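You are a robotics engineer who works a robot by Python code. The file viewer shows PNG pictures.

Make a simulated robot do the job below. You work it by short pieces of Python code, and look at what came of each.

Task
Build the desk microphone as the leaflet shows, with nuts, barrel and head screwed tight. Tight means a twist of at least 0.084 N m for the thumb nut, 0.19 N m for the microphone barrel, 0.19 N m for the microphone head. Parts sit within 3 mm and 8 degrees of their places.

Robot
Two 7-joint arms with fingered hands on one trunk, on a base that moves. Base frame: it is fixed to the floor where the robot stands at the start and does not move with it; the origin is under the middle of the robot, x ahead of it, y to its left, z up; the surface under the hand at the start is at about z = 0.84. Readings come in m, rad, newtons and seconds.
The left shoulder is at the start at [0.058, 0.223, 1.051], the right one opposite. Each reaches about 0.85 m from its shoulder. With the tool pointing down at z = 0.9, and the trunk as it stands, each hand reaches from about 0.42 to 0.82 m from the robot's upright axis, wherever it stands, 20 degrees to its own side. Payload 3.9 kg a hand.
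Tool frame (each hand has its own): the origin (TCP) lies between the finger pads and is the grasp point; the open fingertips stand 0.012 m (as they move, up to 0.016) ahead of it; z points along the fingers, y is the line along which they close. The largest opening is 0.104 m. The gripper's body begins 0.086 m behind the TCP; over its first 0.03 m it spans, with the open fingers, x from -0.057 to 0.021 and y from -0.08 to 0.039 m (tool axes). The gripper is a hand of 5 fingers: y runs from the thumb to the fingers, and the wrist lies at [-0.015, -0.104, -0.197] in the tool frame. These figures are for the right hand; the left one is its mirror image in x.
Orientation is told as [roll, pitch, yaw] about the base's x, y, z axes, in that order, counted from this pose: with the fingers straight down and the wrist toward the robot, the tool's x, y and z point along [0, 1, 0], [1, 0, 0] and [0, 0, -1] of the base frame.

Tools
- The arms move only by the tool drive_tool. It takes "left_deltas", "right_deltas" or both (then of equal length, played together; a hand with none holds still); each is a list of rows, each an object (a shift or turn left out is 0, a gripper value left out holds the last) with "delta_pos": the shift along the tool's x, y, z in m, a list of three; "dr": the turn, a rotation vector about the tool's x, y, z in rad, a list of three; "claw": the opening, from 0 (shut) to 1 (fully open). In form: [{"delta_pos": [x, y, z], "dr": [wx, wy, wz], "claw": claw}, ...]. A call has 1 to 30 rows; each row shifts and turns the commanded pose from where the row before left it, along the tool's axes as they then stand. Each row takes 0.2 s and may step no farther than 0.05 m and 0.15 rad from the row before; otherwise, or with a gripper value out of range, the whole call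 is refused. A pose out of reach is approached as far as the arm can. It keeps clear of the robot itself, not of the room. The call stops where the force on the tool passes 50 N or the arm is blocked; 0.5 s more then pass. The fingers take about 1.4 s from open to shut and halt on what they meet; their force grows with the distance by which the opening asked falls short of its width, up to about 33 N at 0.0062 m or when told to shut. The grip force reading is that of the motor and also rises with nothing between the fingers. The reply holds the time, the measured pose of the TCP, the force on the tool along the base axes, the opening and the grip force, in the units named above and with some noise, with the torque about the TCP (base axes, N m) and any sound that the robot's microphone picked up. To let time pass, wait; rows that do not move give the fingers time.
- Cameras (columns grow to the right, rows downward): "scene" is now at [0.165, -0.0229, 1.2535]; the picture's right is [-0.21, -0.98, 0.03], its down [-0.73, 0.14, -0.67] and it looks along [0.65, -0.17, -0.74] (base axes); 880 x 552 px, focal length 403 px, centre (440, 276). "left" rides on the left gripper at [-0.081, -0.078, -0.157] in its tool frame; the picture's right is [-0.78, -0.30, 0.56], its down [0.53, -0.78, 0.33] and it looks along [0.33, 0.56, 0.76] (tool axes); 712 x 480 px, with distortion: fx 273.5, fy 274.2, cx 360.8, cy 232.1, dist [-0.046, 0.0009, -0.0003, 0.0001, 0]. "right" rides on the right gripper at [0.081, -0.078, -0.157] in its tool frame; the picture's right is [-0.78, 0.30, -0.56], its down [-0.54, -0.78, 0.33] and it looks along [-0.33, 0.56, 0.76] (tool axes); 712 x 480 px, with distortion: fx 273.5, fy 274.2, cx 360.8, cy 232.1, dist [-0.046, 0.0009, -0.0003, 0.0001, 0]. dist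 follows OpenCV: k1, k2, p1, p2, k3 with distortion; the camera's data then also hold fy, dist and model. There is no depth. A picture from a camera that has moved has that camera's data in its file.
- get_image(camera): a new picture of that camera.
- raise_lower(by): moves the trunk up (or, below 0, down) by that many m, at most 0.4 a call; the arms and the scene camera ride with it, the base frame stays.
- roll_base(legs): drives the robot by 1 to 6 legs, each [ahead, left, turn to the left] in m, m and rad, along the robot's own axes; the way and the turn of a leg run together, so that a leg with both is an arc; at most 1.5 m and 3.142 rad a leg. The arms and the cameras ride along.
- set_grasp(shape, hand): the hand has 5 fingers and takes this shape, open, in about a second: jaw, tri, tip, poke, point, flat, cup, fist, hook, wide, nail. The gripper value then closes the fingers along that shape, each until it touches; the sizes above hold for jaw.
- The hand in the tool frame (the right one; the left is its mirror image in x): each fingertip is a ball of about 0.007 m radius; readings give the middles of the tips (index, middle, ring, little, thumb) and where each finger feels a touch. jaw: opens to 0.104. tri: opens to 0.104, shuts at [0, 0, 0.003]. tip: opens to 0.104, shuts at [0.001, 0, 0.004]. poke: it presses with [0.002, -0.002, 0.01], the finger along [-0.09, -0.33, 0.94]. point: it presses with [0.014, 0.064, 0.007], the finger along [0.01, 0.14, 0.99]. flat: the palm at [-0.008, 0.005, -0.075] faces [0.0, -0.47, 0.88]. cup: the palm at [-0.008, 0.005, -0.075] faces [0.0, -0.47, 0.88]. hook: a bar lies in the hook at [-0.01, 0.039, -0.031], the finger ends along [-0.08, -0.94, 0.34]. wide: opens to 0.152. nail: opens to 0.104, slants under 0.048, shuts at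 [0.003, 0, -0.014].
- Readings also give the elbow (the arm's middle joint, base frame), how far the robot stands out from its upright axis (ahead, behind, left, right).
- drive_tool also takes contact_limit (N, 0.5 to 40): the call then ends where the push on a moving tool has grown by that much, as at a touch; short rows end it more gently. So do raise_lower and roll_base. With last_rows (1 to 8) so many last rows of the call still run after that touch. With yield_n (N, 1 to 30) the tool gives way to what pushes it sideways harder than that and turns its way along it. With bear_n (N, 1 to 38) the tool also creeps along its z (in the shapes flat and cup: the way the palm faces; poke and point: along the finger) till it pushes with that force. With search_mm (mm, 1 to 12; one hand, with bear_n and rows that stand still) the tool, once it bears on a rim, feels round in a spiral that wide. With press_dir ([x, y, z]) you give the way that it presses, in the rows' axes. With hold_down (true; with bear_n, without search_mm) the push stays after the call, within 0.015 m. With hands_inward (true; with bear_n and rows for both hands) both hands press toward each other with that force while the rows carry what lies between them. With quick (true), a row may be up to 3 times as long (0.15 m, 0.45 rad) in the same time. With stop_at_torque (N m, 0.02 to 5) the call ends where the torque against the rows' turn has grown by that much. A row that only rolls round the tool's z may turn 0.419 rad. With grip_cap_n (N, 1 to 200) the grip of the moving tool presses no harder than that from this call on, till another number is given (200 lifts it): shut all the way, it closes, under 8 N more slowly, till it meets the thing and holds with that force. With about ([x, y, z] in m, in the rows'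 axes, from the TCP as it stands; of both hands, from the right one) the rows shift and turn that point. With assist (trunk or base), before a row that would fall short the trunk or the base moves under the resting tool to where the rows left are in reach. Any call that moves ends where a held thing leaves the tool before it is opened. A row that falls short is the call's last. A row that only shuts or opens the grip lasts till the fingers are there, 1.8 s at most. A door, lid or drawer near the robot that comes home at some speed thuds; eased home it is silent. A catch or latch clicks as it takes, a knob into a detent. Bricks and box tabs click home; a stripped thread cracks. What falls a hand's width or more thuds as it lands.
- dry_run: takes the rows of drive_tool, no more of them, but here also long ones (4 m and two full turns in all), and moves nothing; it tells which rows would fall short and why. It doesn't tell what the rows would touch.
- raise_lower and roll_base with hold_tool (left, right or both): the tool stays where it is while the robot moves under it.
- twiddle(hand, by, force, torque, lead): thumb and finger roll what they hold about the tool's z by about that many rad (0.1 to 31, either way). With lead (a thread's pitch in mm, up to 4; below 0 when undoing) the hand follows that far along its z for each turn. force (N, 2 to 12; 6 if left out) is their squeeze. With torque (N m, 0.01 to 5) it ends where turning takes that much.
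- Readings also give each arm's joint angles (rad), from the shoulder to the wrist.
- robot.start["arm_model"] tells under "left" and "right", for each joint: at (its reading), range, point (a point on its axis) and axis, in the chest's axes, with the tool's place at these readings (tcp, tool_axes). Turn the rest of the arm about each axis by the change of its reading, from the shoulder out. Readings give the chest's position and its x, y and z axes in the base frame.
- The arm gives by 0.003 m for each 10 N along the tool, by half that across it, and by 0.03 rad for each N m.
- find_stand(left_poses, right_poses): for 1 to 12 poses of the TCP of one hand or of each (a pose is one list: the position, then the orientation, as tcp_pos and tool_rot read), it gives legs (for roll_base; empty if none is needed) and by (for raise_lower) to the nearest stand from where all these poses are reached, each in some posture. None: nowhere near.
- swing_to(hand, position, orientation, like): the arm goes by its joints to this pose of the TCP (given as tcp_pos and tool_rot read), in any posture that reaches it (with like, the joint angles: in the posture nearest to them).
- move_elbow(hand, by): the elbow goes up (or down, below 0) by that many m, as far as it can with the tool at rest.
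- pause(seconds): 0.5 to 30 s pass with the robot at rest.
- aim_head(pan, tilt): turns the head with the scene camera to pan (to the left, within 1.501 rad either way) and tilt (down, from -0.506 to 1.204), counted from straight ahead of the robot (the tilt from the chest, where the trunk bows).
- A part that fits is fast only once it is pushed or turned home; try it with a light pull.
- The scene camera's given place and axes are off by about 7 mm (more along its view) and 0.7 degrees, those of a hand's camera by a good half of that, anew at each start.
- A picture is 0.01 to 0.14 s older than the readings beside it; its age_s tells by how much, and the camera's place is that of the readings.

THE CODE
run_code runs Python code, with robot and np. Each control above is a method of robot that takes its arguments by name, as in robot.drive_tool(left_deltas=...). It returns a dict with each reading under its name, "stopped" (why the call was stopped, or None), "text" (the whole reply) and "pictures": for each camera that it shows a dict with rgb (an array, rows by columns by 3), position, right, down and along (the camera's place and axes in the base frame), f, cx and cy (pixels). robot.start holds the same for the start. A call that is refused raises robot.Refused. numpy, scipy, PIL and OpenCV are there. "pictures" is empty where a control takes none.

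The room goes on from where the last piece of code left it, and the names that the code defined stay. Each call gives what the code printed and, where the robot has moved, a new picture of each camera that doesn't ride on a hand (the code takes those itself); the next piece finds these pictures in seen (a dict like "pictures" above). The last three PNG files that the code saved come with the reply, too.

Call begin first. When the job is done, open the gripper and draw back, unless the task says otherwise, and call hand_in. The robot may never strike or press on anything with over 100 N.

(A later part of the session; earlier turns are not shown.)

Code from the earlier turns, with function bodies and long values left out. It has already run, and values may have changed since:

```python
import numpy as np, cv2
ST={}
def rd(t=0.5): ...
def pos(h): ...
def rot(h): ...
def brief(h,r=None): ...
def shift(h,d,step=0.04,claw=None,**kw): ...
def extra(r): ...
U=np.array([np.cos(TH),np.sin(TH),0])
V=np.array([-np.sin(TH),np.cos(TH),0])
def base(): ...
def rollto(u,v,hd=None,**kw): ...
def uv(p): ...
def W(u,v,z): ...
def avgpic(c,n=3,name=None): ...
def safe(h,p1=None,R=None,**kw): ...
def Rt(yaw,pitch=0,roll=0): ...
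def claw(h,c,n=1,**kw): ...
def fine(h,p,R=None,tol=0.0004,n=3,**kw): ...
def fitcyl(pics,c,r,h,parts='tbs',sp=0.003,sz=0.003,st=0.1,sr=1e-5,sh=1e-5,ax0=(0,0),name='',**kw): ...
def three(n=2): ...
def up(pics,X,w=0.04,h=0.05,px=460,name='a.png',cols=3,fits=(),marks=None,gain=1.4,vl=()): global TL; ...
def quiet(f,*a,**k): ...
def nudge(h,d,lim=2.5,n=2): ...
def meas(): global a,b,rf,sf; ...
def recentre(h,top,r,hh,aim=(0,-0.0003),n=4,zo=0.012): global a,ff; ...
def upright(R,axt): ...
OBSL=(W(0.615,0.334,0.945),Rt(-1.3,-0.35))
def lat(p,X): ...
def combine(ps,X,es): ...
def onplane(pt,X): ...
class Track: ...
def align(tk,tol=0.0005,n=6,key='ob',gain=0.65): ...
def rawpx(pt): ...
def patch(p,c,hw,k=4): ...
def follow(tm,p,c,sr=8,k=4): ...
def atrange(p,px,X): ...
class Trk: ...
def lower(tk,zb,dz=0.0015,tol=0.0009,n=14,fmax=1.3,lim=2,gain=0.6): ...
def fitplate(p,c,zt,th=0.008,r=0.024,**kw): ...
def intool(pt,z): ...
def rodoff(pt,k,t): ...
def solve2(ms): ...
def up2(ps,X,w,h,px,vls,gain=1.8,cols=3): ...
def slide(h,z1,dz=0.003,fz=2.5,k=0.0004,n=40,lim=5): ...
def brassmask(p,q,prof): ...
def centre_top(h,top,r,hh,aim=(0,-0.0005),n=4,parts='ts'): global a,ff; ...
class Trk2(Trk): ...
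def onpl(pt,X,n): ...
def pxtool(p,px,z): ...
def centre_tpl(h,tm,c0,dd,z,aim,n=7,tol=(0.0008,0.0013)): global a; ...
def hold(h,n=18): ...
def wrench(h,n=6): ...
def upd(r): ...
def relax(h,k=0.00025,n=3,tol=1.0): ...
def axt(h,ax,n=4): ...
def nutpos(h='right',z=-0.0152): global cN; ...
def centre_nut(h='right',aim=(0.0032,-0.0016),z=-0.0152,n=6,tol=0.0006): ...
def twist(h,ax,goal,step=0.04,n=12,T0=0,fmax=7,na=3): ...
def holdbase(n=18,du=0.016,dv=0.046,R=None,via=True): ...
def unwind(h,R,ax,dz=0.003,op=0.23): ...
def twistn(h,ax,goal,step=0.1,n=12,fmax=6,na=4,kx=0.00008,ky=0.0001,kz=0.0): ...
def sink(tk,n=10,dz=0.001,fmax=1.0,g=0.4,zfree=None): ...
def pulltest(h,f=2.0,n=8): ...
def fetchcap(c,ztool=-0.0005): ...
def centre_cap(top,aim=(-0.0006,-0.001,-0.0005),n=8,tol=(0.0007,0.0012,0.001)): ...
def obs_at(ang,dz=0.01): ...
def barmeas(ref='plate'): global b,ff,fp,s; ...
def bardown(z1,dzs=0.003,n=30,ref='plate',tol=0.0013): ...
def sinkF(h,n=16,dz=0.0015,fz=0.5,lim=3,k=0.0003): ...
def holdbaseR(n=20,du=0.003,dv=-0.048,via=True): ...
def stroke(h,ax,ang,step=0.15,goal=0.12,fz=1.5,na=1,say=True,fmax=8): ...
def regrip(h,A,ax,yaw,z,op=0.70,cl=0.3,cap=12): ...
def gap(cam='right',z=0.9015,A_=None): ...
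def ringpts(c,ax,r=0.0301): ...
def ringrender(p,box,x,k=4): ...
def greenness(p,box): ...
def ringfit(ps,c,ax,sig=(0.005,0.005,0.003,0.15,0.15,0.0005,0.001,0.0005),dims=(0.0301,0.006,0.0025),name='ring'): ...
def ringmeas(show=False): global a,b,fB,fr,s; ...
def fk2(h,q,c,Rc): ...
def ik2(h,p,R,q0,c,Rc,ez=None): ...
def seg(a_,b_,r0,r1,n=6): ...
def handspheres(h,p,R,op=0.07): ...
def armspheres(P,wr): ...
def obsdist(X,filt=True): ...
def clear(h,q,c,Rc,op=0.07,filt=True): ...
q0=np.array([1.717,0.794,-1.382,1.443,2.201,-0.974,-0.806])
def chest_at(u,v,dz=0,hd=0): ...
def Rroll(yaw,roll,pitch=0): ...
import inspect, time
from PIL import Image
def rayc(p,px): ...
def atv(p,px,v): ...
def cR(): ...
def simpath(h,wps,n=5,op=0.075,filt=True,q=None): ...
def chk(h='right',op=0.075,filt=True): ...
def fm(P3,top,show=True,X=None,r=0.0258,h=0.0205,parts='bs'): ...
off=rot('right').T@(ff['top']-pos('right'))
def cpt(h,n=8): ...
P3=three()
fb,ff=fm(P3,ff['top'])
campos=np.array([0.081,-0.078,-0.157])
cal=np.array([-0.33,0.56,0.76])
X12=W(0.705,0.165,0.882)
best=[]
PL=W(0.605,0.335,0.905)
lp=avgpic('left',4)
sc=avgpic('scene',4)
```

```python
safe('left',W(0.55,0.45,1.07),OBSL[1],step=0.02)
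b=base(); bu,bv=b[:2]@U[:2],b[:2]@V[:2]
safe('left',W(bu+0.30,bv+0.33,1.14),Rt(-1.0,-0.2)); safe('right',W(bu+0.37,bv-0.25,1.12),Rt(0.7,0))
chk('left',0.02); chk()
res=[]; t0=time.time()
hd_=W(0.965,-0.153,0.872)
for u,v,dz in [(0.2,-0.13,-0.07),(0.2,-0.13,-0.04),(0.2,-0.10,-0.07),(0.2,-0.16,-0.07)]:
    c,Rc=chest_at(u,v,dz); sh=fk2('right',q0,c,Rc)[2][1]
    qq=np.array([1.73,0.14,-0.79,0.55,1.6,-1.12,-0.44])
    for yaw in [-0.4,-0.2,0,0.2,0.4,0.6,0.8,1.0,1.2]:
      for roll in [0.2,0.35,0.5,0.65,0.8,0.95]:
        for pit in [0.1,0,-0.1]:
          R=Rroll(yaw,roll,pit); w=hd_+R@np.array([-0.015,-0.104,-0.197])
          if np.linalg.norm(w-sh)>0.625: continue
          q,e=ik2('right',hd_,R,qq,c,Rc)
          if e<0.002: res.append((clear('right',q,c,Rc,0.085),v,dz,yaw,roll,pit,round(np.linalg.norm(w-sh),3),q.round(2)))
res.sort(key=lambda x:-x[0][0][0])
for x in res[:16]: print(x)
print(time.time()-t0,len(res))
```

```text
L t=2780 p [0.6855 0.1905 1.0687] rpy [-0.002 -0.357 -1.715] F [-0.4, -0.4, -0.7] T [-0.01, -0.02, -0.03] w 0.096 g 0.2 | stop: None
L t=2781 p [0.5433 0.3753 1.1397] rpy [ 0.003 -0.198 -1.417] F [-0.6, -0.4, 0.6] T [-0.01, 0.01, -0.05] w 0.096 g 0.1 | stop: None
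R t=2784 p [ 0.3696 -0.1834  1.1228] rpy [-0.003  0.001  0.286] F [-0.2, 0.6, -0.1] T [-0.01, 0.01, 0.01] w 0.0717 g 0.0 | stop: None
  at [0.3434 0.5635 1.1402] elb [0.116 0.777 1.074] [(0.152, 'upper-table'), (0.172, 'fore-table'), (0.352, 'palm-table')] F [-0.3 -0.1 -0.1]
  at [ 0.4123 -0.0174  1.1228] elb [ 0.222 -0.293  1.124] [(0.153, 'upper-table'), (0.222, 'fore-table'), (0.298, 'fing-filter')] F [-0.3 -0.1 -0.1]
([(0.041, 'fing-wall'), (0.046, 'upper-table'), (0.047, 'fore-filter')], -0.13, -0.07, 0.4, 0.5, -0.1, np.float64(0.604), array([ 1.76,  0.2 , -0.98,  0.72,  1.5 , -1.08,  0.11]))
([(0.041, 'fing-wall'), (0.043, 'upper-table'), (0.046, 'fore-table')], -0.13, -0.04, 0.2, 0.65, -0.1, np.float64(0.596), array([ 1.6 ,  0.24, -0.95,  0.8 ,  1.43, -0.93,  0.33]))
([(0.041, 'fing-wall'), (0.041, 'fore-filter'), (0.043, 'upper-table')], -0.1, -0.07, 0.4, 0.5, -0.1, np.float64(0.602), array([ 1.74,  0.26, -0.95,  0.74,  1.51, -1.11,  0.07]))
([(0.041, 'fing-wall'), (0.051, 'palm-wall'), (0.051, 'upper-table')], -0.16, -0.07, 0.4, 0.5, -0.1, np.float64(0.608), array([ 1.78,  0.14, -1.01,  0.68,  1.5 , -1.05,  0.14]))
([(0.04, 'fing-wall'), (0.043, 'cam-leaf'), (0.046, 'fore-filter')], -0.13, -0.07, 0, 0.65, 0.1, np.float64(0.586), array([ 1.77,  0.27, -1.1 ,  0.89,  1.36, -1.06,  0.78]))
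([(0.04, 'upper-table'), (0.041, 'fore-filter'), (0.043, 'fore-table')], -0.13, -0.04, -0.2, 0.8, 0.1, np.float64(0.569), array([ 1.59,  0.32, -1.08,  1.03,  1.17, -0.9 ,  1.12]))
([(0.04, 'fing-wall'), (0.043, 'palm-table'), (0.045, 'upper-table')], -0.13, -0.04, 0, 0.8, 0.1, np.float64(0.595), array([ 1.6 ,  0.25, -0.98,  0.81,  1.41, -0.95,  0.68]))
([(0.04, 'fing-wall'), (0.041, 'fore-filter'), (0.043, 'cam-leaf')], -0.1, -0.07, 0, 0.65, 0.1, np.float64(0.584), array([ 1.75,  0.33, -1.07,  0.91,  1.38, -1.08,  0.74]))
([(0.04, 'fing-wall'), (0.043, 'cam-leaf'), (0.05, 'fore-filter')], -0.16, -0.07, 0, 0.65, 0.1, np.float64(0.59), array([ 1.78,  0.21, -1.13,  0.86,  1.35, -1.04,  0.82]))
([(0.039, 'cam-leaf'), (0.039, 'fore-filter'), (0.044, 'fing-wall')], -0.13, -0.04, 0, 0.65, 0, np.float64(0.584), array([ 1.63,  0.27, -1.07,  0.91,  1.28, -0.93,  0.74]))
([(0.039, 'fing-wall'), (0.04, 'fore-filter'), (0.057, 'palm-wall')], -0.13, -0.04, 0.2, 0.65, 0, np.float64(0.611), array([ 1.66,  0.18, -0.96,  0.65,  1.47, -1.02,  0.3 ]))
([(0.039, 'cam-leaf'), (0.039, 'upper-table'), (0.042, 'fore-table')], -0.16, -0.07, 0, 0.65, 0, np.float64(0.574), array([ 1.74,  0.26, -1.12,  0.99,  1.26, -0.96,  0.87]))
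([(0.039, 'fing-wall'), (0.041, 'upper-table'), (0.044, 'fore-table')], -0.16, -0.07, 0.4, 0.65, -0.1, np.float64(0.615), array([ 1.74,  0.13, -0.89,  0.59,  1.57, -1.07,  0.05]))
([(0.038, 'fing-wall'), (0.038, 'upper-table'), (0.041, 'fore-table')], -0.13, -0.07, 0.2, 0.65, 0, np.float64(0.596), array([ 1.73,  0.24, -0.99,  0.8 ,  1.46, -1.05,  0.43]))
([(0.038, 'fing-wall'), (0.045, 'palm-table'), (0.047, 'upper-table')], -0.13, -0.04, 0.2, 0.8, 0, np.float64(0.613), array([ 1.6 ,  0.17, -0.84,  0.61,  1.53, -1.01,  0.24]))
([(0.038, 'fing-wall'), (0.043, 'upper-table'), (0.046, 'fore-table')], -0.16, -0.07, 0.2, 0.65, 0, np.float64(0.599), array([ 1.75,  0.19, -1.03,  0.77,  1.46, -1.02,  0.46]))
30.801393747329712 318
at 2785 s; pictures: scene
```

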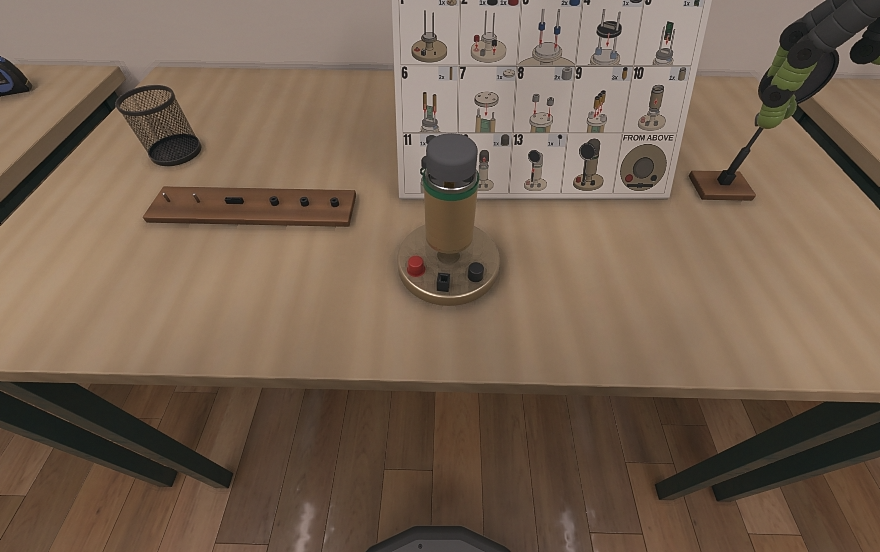

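```python
rollto(0.10,-0.135)
r=upd(robot.raise_lower(by=-0.07,hold_tool='both')); print(r['stopped'])
print('elbows',uv(np.array(ST['left_elbow'])),uv(np.array(ST['right_elbow'])),uv(pos('left')),uv(pos('right')))
rollto(0.195,-0.135)
upd(robot.aim_head(pan=0,tilt=0.35))
chk('left',0.02); chk(); print(uv(np.array(ST['chest position'])))
sc=avgpic('scene',4)
fh=fitcyl([sc],W(0.965,-0.153,0.8805),0.0293,0.04,parts='bs',sz=1e-5,st=1e-5,sp=0.01,name='head')
up([sc],W(0.965,-0.153,0.875),w=0.12,h=0.12,px=800,fits=[fh])
```

```text
base uv [ 0.0935 -0.1383 -0.431 ] None ['stops so far: 1']
None
elbows [0.271  0.3977 1.0276] [ 0.3138 -0.6424  1.082 ] [0.4018 0.1905 1.1421] [ 0.4571 -0.3899  1.1228]
base uv [ 0.1958 -0.1322 -0.413 ] None ['stops so far: 1']
  at [0.498  0.1981 1.1391] elb [0.367 0.402 1.025] [(0.072, 'upper-table'), (0.124, 'fore-table'), (0.297, 'fing-leaf')] F [-0.3  0.1  0.2]
  at [ 0.5608 -0.3834  1.123 ] elb [ 0.423 -0.634  1.081] [(0.073, 'upper-table'), (0.155, 'fing-filter'), (0.18, 'fore-table')] F [-0.3 -0.1 -0.1]
[ 0.2444 -0.1324  0.9877]
head top [ 0.9652 -0.1535  0.8805] bot [ 0.9652 -0.1535  0.8405] lean(u,v) deg [ 0. -0.] r 0.0293 h 0.0400 {'n': [68], 'inl': 65, 'med': 0.16}
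at 2793 s; pictures: scene, a.png
```

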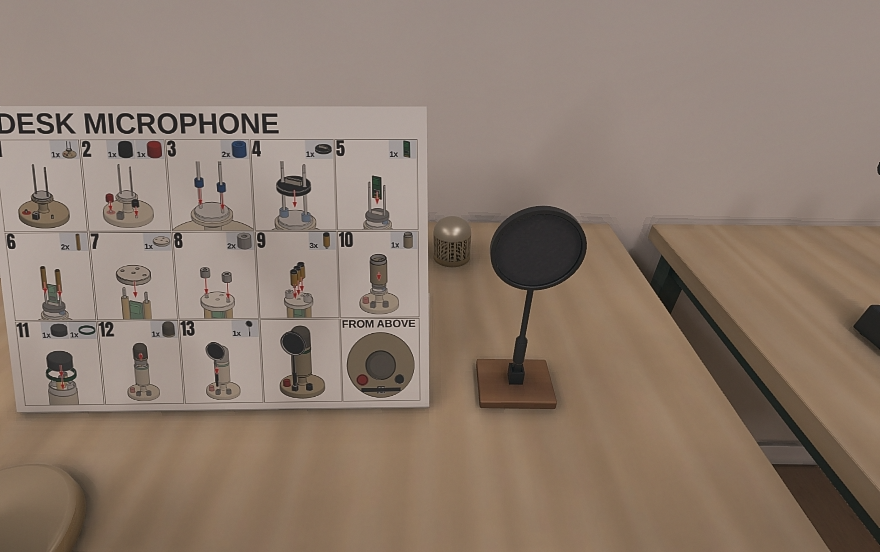

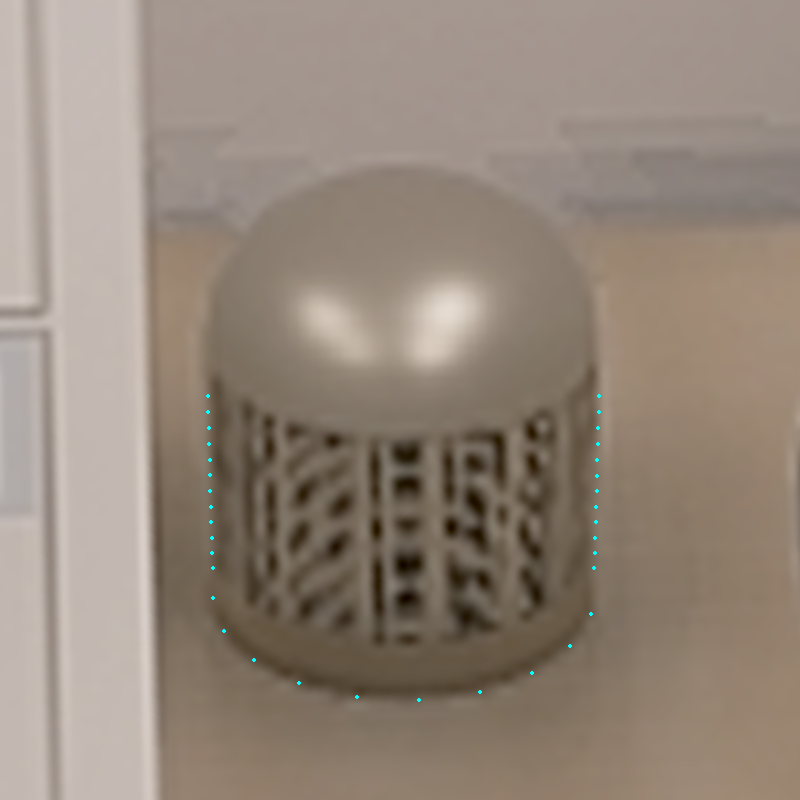

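```python
for RHd in [Rroll(0.4,0.5,-0.08),Rroll(0.45,0.45,-0.1),Rroll(0.3,0.55,-0.05)]:
    tgH=W(0.9652,-0.1535,0.872)-RHd@np.array([0,-0.001,0.0037])
    wps=[(W(0.70,-0.39,1.05),Rroll(0.55,0.2,-0.05)),(W(0.86,-0.36,0.97),Rroll(0.45,0.45,-0.08)),(W(0.945,-0.28,0.915),RHd),(tgH+W(0,-0.045,0.012),RHd),(tgH,RHd)]
    simpath('right',wps,op=0.085); print()
```

```text
[ 0.7  -0.39  1.05] err 0.0 worst (0.073, 'upper-table') end [(0.073, 'upper-table'), (0.091, 'fing-filter'), (0.138, 'fore-table')] elbow [ 0.443 -0.632  1.04 ] [ 2.16  1.07 -1.13  1.65  1.89 -1.53  0.24]
[ 0.86 -0.36  0.97] err 0.0 worst (0.073, 'upper-table') end [(0.073, 'upper-table'), (0.09, 'fore-table'), (0.146, 'fing-wall')] elbow [ 0.535 -0.561  0.993] [ 1.86  0.74 -1.02  1.1   1.78 -1.36  0.06]
[ 0.945 -0.28   0.915] err 0.0 worst (0.06, 'fing-wall') end [(0.06, 'fing-wall'), (0.07, 'palm-wall'), (0.072, 'upper-table')] elbow [ 0.593 -0.458  0.978] [ 1.8   0.37 -0.89  0.66  1.58 -1.27 -0.06]
[ 0.967 -0.2    0.887] err 0.0 worst (0.039, 'fing-wall') end [(0.039, 'fing-wall'), (0.049, 'palm-wall'), (0.055, 'fore-filter')] elbow [ 0.608 -0.39   0.98 ] [ 1.81  0.16 -0.88  0.47  1.51 -1.17 -0.08]
[ 0.967 -0.155  0.875] err 0.0001 worst (0.025, 'fore-filter') end [(0.025, 'fore-filter'), (0.039, 'fing-wall'), (0.049, 'palm-wall')] elbow [ 0.61  -0.366  0.977] [ 1.8   0.09 -0.93  0.45  1.51 -1.11 -0.04]

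[ 0.7  -0.39  1.05] err 0.0 worst (0.073, 'upper-table') end [(0.073, 'upper-table'), (0.091, 'fing-filter'), (0.138, 'fore-table')] elbow [ 0.443 -0.632  1.04 ] [ 2.16  1.07 -1.13  1.65  1.89 -1.53  0.24]
[ 0.86 -0.36  0.97] err 0.0 worst (0.073, 'upper-table') end [(0.073, 'upper-table'), (0.09, 'fore-table'), (0.146, 'fing-wall')] elbow [ 0.535 -0.561  0.993] [ 1.86  0.74 -1.02  1.1   1.78 -1.36  0.06]
[ 0.945 -0.28   0.915] err 0.0 worst (0.062, 'fing-wall') end [(0.062, 'fing-wall'), (0.07, 'palm-wall'), (0.073, 'upper-table')] elbow [ 0.593 -0.456  0.98 ] [ 1.81  0.37 -0.9   0.66  1.58 -1.28 -0.12]
[ 0.966 -0.2    0.887] err 0.0 worst (0.04, 'fing-wall') end [(0.04, 'fing-wall'), (0.049, 'palm-wall'), (0.052, 'fore-filter')] elbow [ 0.608 -0.387  0.982] [ 1.82  0.15 -0.89  0.46  1.5  -1.18 -0.15]
[ 0.966 -0.155  0.875] err 0.0001 worst (0.021, 'fore-filter') end [(0.021, 'fore-filter'), (0.04, 'fing-wall'), (0.049, 'cam-leaf')] elbow [ 0.61  -0.362  0.98 ] [ 1.81  0.08 -0.93  0.43  1.51 -1.11 -0.11]

[ 0.7  -0.39  1.05] err 0.0 worst (0.073, 'upper-table') end [(0.073, 'upper-table'), (0.091, 'fing-filter'), (0.138, 'fore-table')] elbow [ 0.443 -0.632  1.04 ] [ 2.16  1.07 -1.13  1.65  1.89 -1.53  0.24]
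[ 0.86 -0.36  0.97] err 0.0 worst (0.073, 'upper-table') end [(0.073, 'upper-table'), (0.09, 'fore-table'), (0.146, 'fing-wall')] elbow [ 0.535 -0.561  0.993] [ 1.86  0.74 -1.02  1.1   1.78 -1.36  0.06]
[ 0.945 -0.28   0.915] err 0.0 worst (0.059, 'fing-wall') end [(0.059, 'fing-wall'), (0.066, 'upper-table'), (0.069, 'fore-table')] elbow [ 0.589 -0.468  0.971] [ 1.78  0.41 -0.91  0.74  1.56 -1.24  0.1 ]
[ 0.967 -0.2    0.887] err 0.0 worst (0.038, 'fing-wall') end [(0.038, 'fing-wall'), (0.052, 'palm-wall'), (0.063, 'fore-filter')] elbow [ 0.606 -0.406  0.97 ] [ 1.78  0.21 -0.92  0.58  1.49 -1.14  0.1 ]
[ 0.967 -0.155  0.875] err 0.0 worst (0.033, 'fore-filter') end [(0.033, 'fore-filter'), (0.038, 'fing-wall'), (0.051, 'cam-leaf')] elbow [ 0.609 -0.381  0.968] [ 1.78  0.14 -0.97  0.56  1.49 -1.07  0.15]
at 2793 s; pictures: none, as the robot has not moved
```

```python
r=upd(robot.raise_lower(by=-0.013,hold_tool='both')); rd(); print(r['stopped'],uv(np.array(ST['chest position'])))
c,Rc=cR()
for R_ in [(0.3,0.5,-0.1),(0.2,0.55,-0.08),(0.25,0.5,-0.12),(0.15,0.6,-0.05),(0.3,0.45,-0.15)]:
    RHd=Rroll(*R_); tgH=W(0.9652,-0.1535,0.872)-RHd@np.array([0,-0.001,0.0037])
    q,e=ik2('right',tgH,RHd,np.array([1.78,0.14,-0.97,0.56,1.49,-1.07,0.15]),c,Rc); print(R_,round(e,4),clear('right',q,c,Rc,0.085),q.round(2))
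claw('right',0.80,grip_cap_n=8)
safe('right',W(0.70,-0.39,1.05),Rroll(0.5,0.2,-0.05),step=0.025); chk(op=0.085)
safe('right',W(0.80,-0.375,1.0),Rroll(0.4,0.4,-0.08),step=0.025); chk(op=0.085)
safe('right',W(0.88,-0.34,0.96),Rroll(0.3,0.5,-0.1),step=0.02); chk(op=0.085)
rp=avgpic('right',2); Image.fromarray(np.clip(rp['rgb'],0,255).astype('uint8')).save('r.png')
```

```text
None [ 0.2505 -0.1318  0.9768]
(0.3, 0.5, -0.1) 0.0 [(0.04, 'fing-wall'), (0.043, 'cam-leaf'), (0.043, 'fore-filter')] [ 1.78  0.21 -1.01  0.74  1.44 -1.04  0.25]
(0.2, 0.55, -0.08) 0.0 [(0.04, 'fing-wall'), (0.04, 'upper-table'), (0.041, 'cam-leaf')] [ 1.77  0.24 -1.03  0.83  1.39 -1.01  0.43]
(0.25, 0.5, -0.12) 0.0 [(0.038, 'cam-leaf'), (0.04, 'upper-table'), (0.041, 'fing-wall')] [ 1.77  0.24 -1.04  0.84  1.38 -1.    0.36]
(0.15, 0.6, -0.05) 0.0 [(0.038, 'upper-table'), (0.04, 'fing-wall'), (0.041, 'fore-table')] [ 1.76  0.25 -1.03  0.84  1.39 -1.01  0.5 ]
(0.3, 0.45, -0.15) 0.0 [(0.035, 'cam-leaf'), (0.041, 'upper-table'), (0.043, 'fing-wall')] [ 1.77  0.24 -1.04  0.84  1.38 -1.    0.3 ]
R t=2798 p [ 0.4802 -0.6405  1.0495] rpy [ 0.203 -0.046  0.083] F [0.9, 0.0, 0.0] T [0.01, -0.01, 0.04] w 0.0843 g 0.0 | stop: None
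  at [ 0.7003 -0.3904  1.0493] elb [ 0.456 -0.632  1.027] [(0.061, 'upper-table'), (0.091, 'fing-filter'), (0.125, 'fore-table')] F [-0.1  0.4  0.2]
R t=2800 p [ 0.5796 -0.6692  1.0011] rpy [ 0.396 -0.086 -0.014] F [0.4, 0.0, 0.2] T [0.0, 0.01, 0.0] w 0.0843 g 0.1 | stop: None
  at [ 0.801  -0.3762  1.0013] elb [ 0.496 -0.608  1.002] [(0.056, 'upper-table'), (0.1, 'fore-table'), (0.127, 'fing-filter')] F [-0.3  0.3  0.3]
R t=2802 p [ 0.6672 -0.6643  0.9591] rpy [ 0.51  -0.095 -0.119] F [-0.6, -0.9, 1.6] T [-0.01, 0.02, -0.03] w 0.0843 g 0.0 | stop: None
  at [ 0.8796 -0.3362  0.9589] elb [ 0.539 -0.572  0.984] [(0.056, 'upper-table'), (0.084, 'fore-table'), (0.128, 'fing-wall')] F [-0.4 -0.1  0. ]
at 2802 s; pictures: scene, r.png
```

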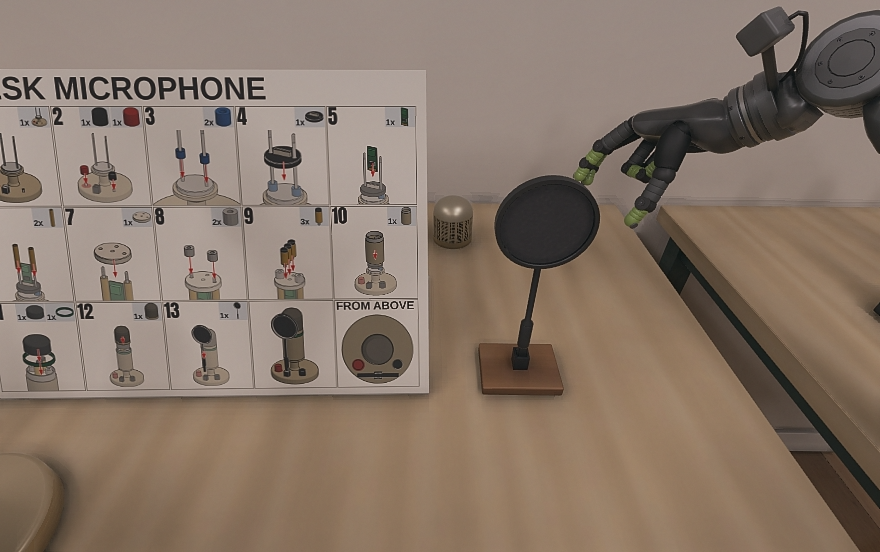

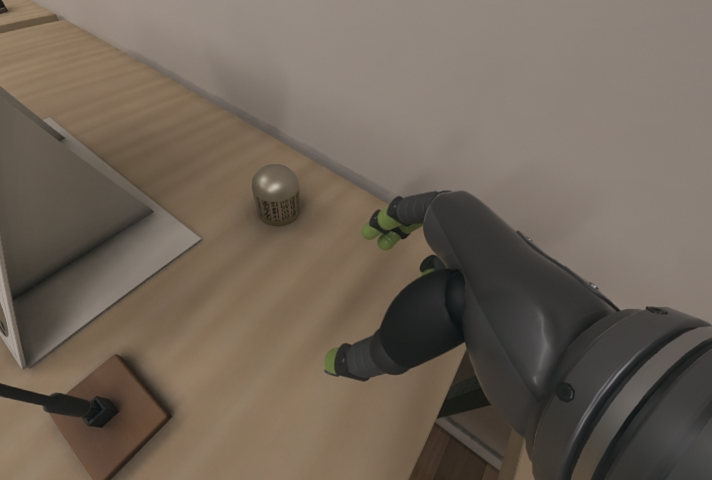

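```python
RHd=Rroll(0.28,0.5,-0.1)
safe('right',W(0.93,-0.28,0.92),RHd,step=0.02,contact_limit=4); chk(op=0.085)
safe('right',W(0.965,-0.225,0.895),RHd,step=0.02,contact_limit=4); chk(op=0.085)
rp=avgpic('right',3); sc=avgpic('scene',2)
fh=fitcyl([rp],W(0.965,-0.153,0.8805),0.0293,0.04,parts='bs',sz=1e-5,st=1e-5,sp=0.01,name='head r')
fh2=fitcyl([sc],W(0.965,-0.153,0.8805),0.0293,0.04,parts='bs',sz=1e-5,st=1e-5,sp=0.01,name='head s')
up([rp],W(0.965,-0.153,0.875),w=0.12,h=0.12,px=600,fits=[fh])
Image.fromarray(np.clip(rp['rgb'],0,255).astype('uint8')).save('r.png')
```

```text
R t=2806 p [ 0.7347 -0.6351  0.9223] rpy [ 0.504 -0.105 -0.134] F [-0.5, -0.2, -0.5] T [-0.01, 0.03, 0.01] w 0.0843 g 0.2 | stop: None
  at [ 0.9292 -0.2824  0.9223] elb [ 0.569 -0.523  0.976] [(0.057, 'upper-table'), (0.076, 'fore-table'), (0.079, 'fing-wall')] F [ 0.  -0.1  0. ]
R t=2810 p [ 0.79   -0.5952  0.8941] rpy [ 0.493 -0.101 -0.134] F [-0.2, 0.1, 0.4] T [-0.03, -0.03, 0.02] w 0.0843 g 0.1 | stop: None
  at [ 0.9635 -0.2231  0.8939] elb [ 0.6   -0.462  0.971] [(0.044, 'fing-wall'), (0.057, 'upper-table'), (0.061, 'palm-wall')] F [-0.4 -0.1  0. ]
head r top [ 0.9649 -0.1513  0.8805] bot [ 0.9649 -0.1513  0.8405] lean(u,v) deg [ 0. -0.] r 0.0293 h 0.0400 {'n': [45], 'inl': 30, 'med': 0.32}
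head s top [ 0.9649 -0.1534  0.8805] bot [ 0.9649 -0.1534  0.8405] lean(u,v) deg [ 0. -0.] r 0.0293 h 0.0400 {'n': [68], 'inl': 65, 'med': 0.09}
at 2811 s; pictures: scene, a.png, r.png
```

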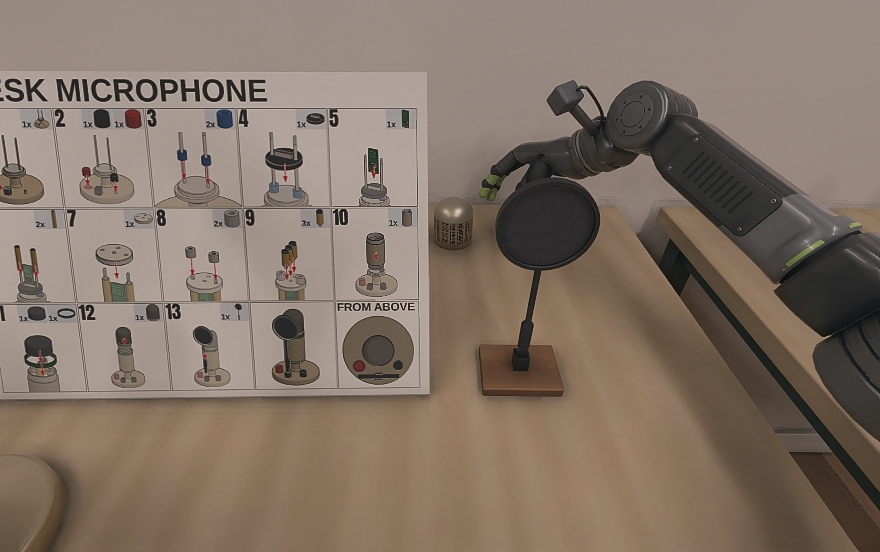

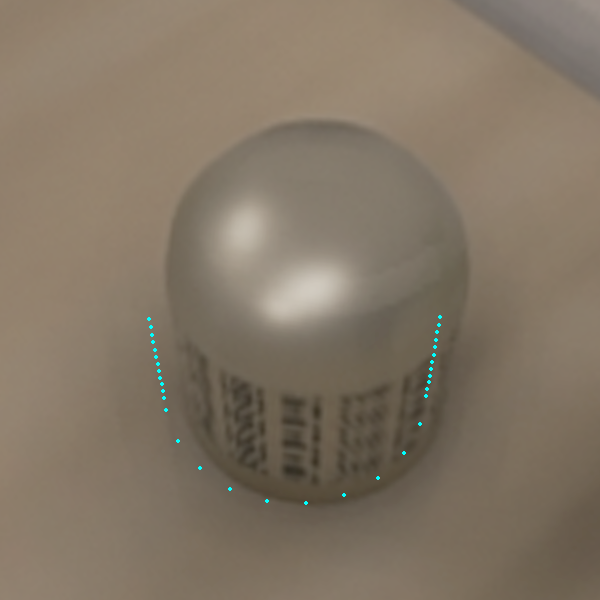

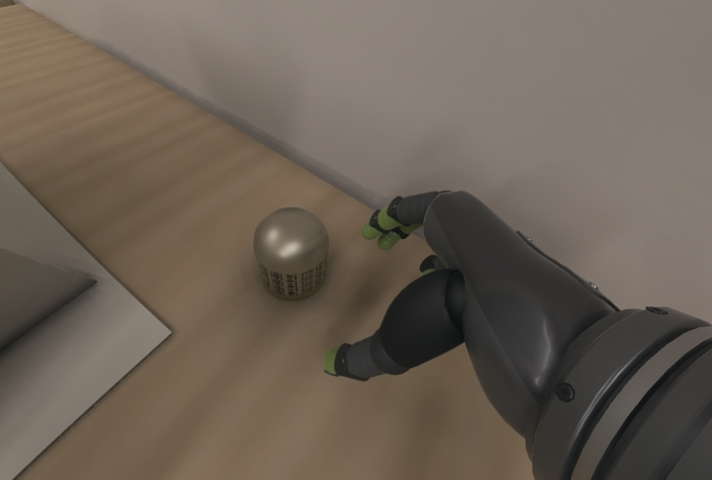

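```python
d=uv(W(0.965,-0.153,0.875)-np.array(rp['position'])); d[2]=0; d/=np.linalg.norm(d); rgt=np.array([d[1],-d[0],0]); print(d,rgt)
g=np.array([0.9649,-0.1513,0.8805])+0.0048*rgt
fh=fitcyl([rp],W(*g),0.0293,0.04,parts='bs',sz=1e-5,st=1e-5,sp=0.002,name='head r',rng=(2,1.5,1) ) if False else fitcyl([rp],W(*g),0.0293,0.04,parts='bs',sz=1e-5,st=1e-5,sp=0.002,name='head r')
up([rp],W(0.965,-0.153,0.875),w=0.12,h=0.12,px=600,fits=[fh])
```

```text
[0.6809 0.7324 0.    ] [ 0.7324 -0.6809  0.    ]
head r top [ 0.9677 -0.1546  0.8805] bot [ 0.9677 -0.1546  0.8405] lean(u,v) deg [ 0. -0.] r 0.0293 h 0.0400 {'n': [64], 'inl': 49, 'med': 0.28}
at 2811 s; pictures: a.png
```

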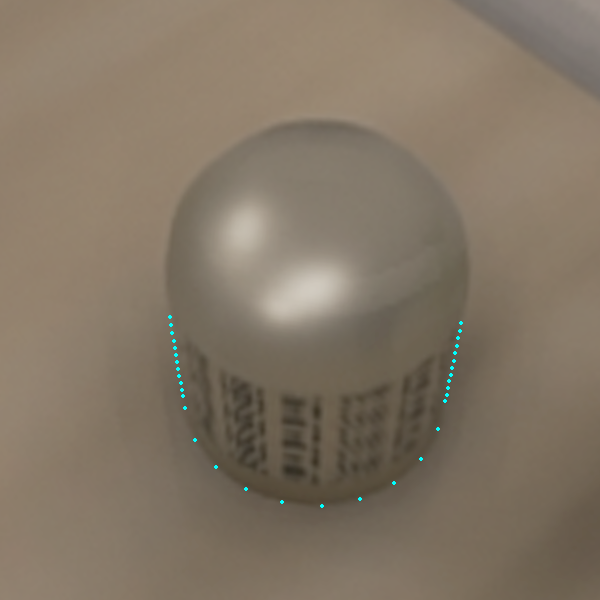

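```python
tgH=W(0.9675,-0.1546,0.871)-RHd@np.array([0,-0.001,0.0037])
xd=W(-0.276,0.961,0)
safe('right',tgH-0.035*xd+[0,0,0.012],RHd,step=0.012,contact_limit=2.5); chk(op=0.085)
if not ST['stopped']:
    safe('right',tgH-0.012*xd+[0,0,0.004],RHd,step=0.008,contact_limit=2); chk(op=0.085)
rp=avgpic('right',2); sc=avgpic('scene',2)
up([rp,sc],W(0.9675,-0.1546,0.88),w=0.14,h=0.14,px=600)
Image.fromarray(np.clip(rp['rgb'],0,255).astype('uint8')).save('r.png')
```

```text
R t=2813 p [ 0.8163 -0.572   0.8853] rpy [ 0.504 -0.102 -0.143] F [-0.3, 0.8, 0.5] T [-0.01, -0.02, -0.03] w 0.0843 g 0.0 | stop: None
  at [ 0.9782 -0.1914  0.8852] elb [ 0.609 -0.426  0.972] [(0.028, 'fing-wall'), (0.046, 'palm-wall'), (0.057, 'upper-table')] F [ 0.6 -0.3 -0.1]
R t=2815 p [ 0.8219 -0.5488  0.8785] rpy [ 0.5   -0.098 -0.143] F [0.1, -0.5, 0.4] T [-0.02, -0.01, 0.02] w 0.0843 g 0.1 | stop: None
  at [ 0.974  -0.1678  0.8789] elb [ 0.612 -0.42   0.976] [(0.035, 'fing-wall'), (0.05, 'cam-leaf'), (0.05, 'fore-filter')] F [-0.1  0.2  0.2]
at 2816 s; pictures: scene, a.png, r.png
```

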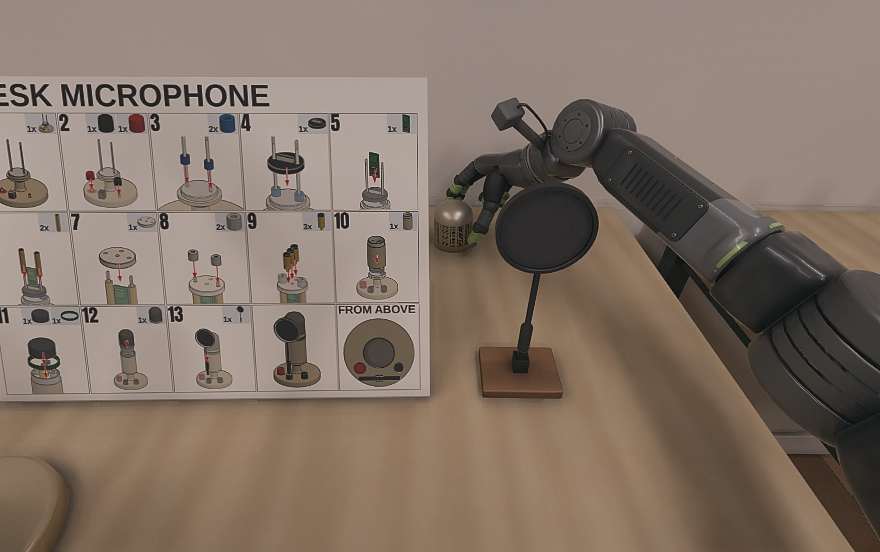

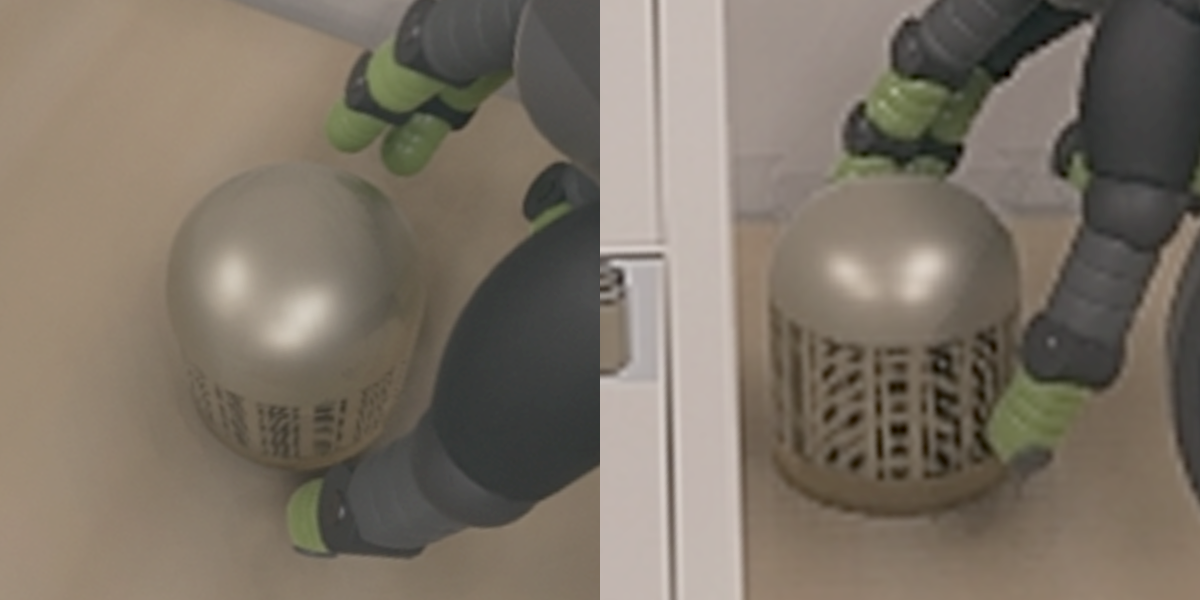

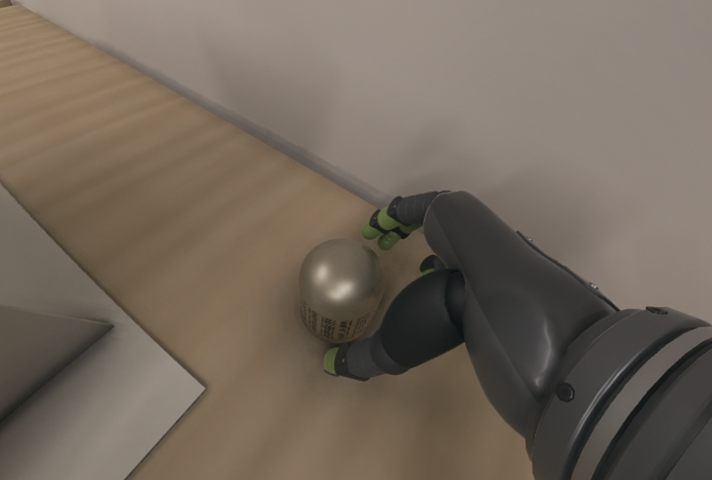

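```python
tgH=W(0.9675,-0.1546,0.869)-RHd@np.array([0,-0.001,0.0037])
fine('right',tgH,RHd,tol=0.0012,n=2,step=0.005,contact_limit=2); chk(op=0.085)
claw('right',0.68)
rp=avgpic('right',3); sc=avgpic('scene',2)
fh=fitcyl([rp],W(0.9677,-0.1546,0.8805),0.0293,0.04,parts='bs',sz=1e-5,st=1e-5,sp=0.003,name='head r')
tips=[pos('right')+rot('right')@np.array(t) for t in ST['right_fingertips']]
print([ (uv(t)*1000).round(0) for t in tips])
up([rp,sc],W(0.9675,-0.1546,0.88),w=0.12,h=0.12,px=600,fits=[fh])
```

```text
R t=2818 p [ 0.8212 -0.5358  0.8723] rpy [ 0.498 -0.103 -0.141] F [0.8, -0.4, -0.5] T [-0.01, -0.02, 0.03] w 0.0843 g 0.1 | stop: None
  at [ 0.968  -0.1563  0.8723] elb [ 0.611 -0.419  0.969] [(0.038, 'cam-leaf'), (0.039, 'fing-wall'), (0.045, 'fore-filter')] F [-0.5  0.4  0.1]
head r top [ 0.9662 -0.1563  0.8805] bot [ 0.9662 -0.1563  0.8405] lean(u,v) deg [-0.  0.] r 0.0293 h 0.0400 {'n': [27], 'inl': 21, 'med': 0.2}
[array([1005., -136.,  878.]), array([1010., -150.,  870.]), array([ 971., -206.,  908.]), array([ 973., -218.,  909.]), array([ 927., -166.,  865.])]
at 2820 s; pictures: scene, a.png
```

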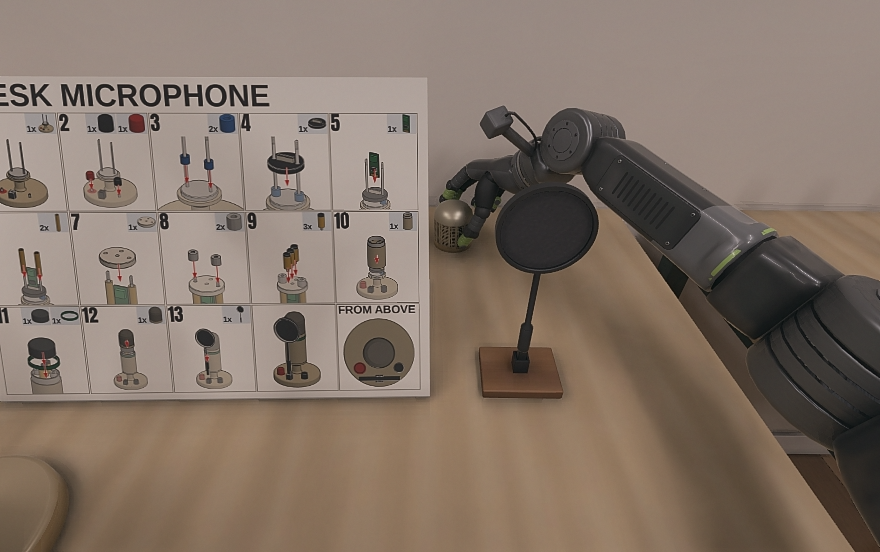

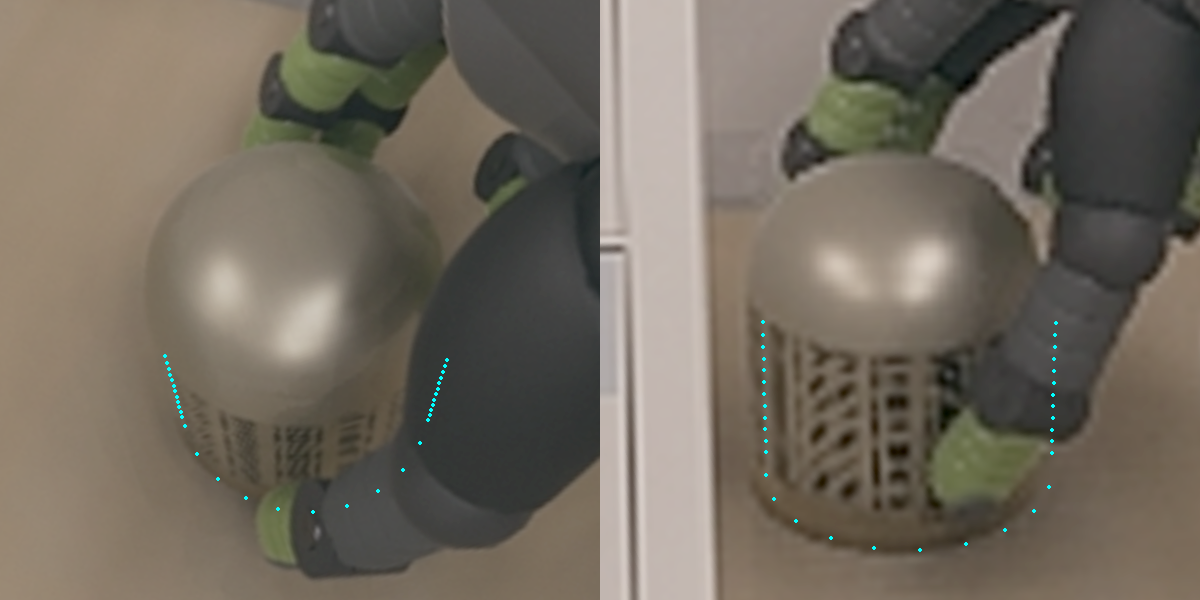

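```python
r=claw('right',0.0,n=3,grip_cap_n=4); brief('right'); print(extra(r)[0])
r=claw('right',0.0,n=3,grip_cap_n=14); rd(); print(ST['right_touch'],ST['right_grip_width'],ST['right_finger_force'],uv(np.array(ST['right_mean force'])).round(1))
r=shift('right',[0,0,0.012],step=0.003); rd(1.0); print(ST['right_touch'],ST['right_grip_width'],ST['right_finger_force'],uv(np.array(ST['right_mean force'])).round(2)); chk()
rp=avgpic('right',3); sc=avgpic('scene',2)
up([rp,sc],W(0.9675,-0.1546,0.885),w=0.12,h=0.12,px=600)
```

```text
R t=2821 p [ 0.8215 -0.536   0.8723] rpy [ 0.498 -0.103 -0.141] F [0.3, 0.5, 0.6] T [0.03, -0.01, 0.0] w 0.0558 g 4.1 | stop: None
right_touch: [[0.0069, 0.0279, 0.0028], [-0.007, 0.0259, 0.0034], -, -, [-0.0007, -0.0322, 0.0041]]
[[0.008, 0.0275, 0.0035], [-0.0069, 0.0259, 0.0037], None, None, [-0.0014, -0.032, 0.0026]] 0.0515 13.5 [ 0.2 -0.2  0.3]
[[0.0082, 0.0265, 0.0029], [-0.0085, 0.0257, 0.0044], None, None, [-0.0017, -0.032, 0.0027]] 0.0515 14.4 [ 0.25 -0.03 -0.53]
  at [ 0.9688 -0.1565  0.8824] elb [ 0.609 -0.421  0.976] [(0.038, 'cam-leaf'), (0.043, 'fing-wall'), (0.044, 'fore-filter')] F [-0.2 -0.1 -0. ]
at 2826 s; pictures: scene, a.png
```

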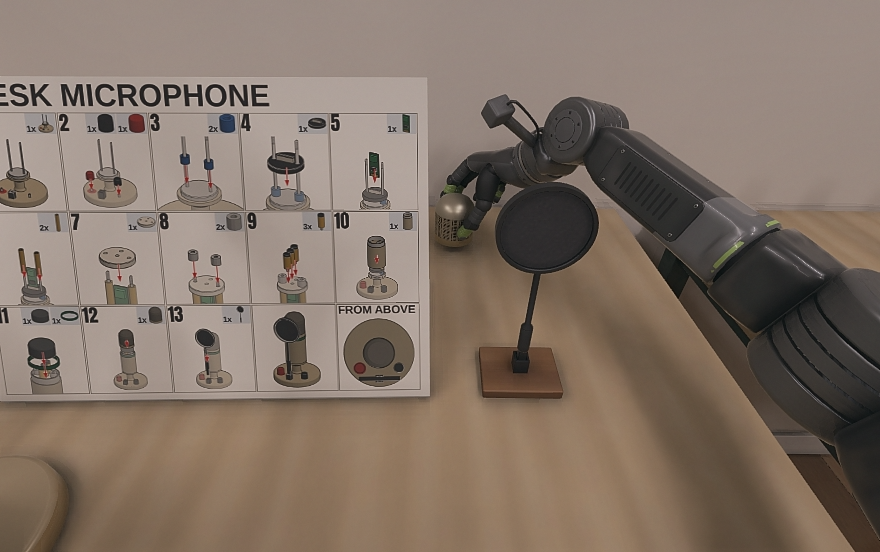

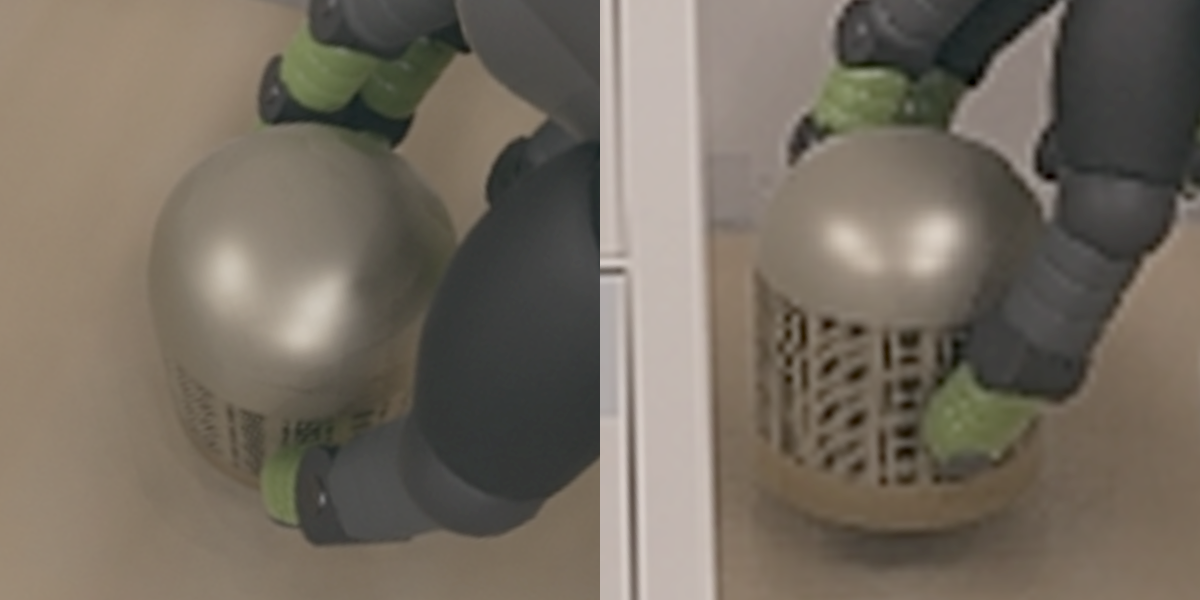

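```python
wps=[(W(0.96,-0.22,0.895),RHd),(W(0.91,-0.30,0.915),RHd),(W(0.82,-0.34,0.935),RHd),(W(0.74,-0.35,0.95),RHd)]
simpath('right',wps,op=0.06)
for p_,R_ in wps:
    safe('right',p_,R_,step=0.012); chk(op=0.06)
    if ST['stopped']: break
print(ST['right_touch'],ST['right_grip_width'])
```

```text
[ 0.96  -0.22   0.895] err 0.0 worst (0.045, 'upper-table') end [(0.045, 'upper-table'), (0.048, 'fore-table'), (0.059, 'fing-wall')] elbow [ 0.603 -0.449  0.951] [ 1.78  0.35 -0.97  0.85  1.46 -1.12  0.24]
[ 0.91  -0.3    0.915] err 0.0 worst (0.041, 'upper-table') end [(0.042, 'upper-table'), (0.045, 'fore-table'), (0.109, 'fing-wall')] elbow [ 0.563 -0.532  0.947] [ 1.76  0.63 -0.97  1.15  1.56 -1.18  0.29]
[ 0.82  -0.34   0.935] err 0.0 worst (0.042, 'upper-table') end [(0.046, 'upper-table'), (0.049, 'fore-table'), (0.107, 'cam-filter')] elbow [ 0.497 -0.606  0.952] [ 1.74  0.94 -0.98  1.55  1.67 -1.19  0.45]
[ 0.74 -0.35  0.95] err 0.0 worst (0.047, 'upper-table') end [(0.053, 'upper-table'), (0.056, 'fore-table'), (0.098, 'fing-filter')] elbow [ 0.44  -0.644  0.958] [ 1.73  1.14 -0.94  1.85  1.74 -1.19  0.58]
R t=2827 p [ 0.7865 -0.5905  0.8959] rpy [ 0.498 -0.103 -0.141] F [-0.6, -0.6, -1.3] T [-0.01, -0.03, -0.03] w 0.0515 g 13.8 | stop: None
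  at [ 0.9582 -0.2204  0.896 ] elb [ 0.599 -0.467  0.972] [(0.06, 'fing-wall'), (0.06, 'upper-table'), (0.067, 'palm-wall')] F [-0.1 -0.2 -0.3]
R t=2830 p [ 0.7105 -0.6458  0.915 ] rpy [ 0.499 -0.094 -0.134] F [0.6, 0.7, 0.3] T [-0.02, -0.02, 0.03] w 0.0513 g 13.4 | stop: None
  at [ 0.9117 -0.301   0.914 ] elb [ 0.561 -0.541  0.971] [(0.058, 'upper-table'), (0.068, 'fore-table'), (0.107, 'fing-wall')] F [-0.1 -0.2 -0.6]
R t=2833 p [ 0.6126 -0.6435  0.9355] rpy [ 0.5   -0.101 -0.136] F [-0.4, 0.1, 0.2] T [0.02, -0.02, -0.01] w 0.051 g 13.9 | stop: None
  at [ 0.8212 -0.3394  0.9356] elb [ 0.495 -0.614  0.97 ] [(0.057, 'upper-table'), (0.068, 'fore-table'), (0.105, 'cam-filter')] F [ 0.3 -0.3 -0.2]
R t=2835 p [ 0.532  -0.6201  0.9513] rpy [ 0.499 -0.104 -0.138] F [0.2, -0.4, -1.3] T [0.02, -0.01, 0.03] w 0.051 g 14.2 | stop: None
  at [ 0.7383 -0.3507  0.9511] elb [ 0.433 -0.649  0.971] [(0.059, 'upper-table'), (0.071, 'fore-table'), (0.094, 'fing-filter')] F [ 0.   0.  -0.6]
[[0.008, 0.0265, 0.0036], [-0.0075, 0.0265, 0.0042], None, None, [-0.001, -0.0315, 0.0036]] 0.051
at 2836 s; pictures: scene
```

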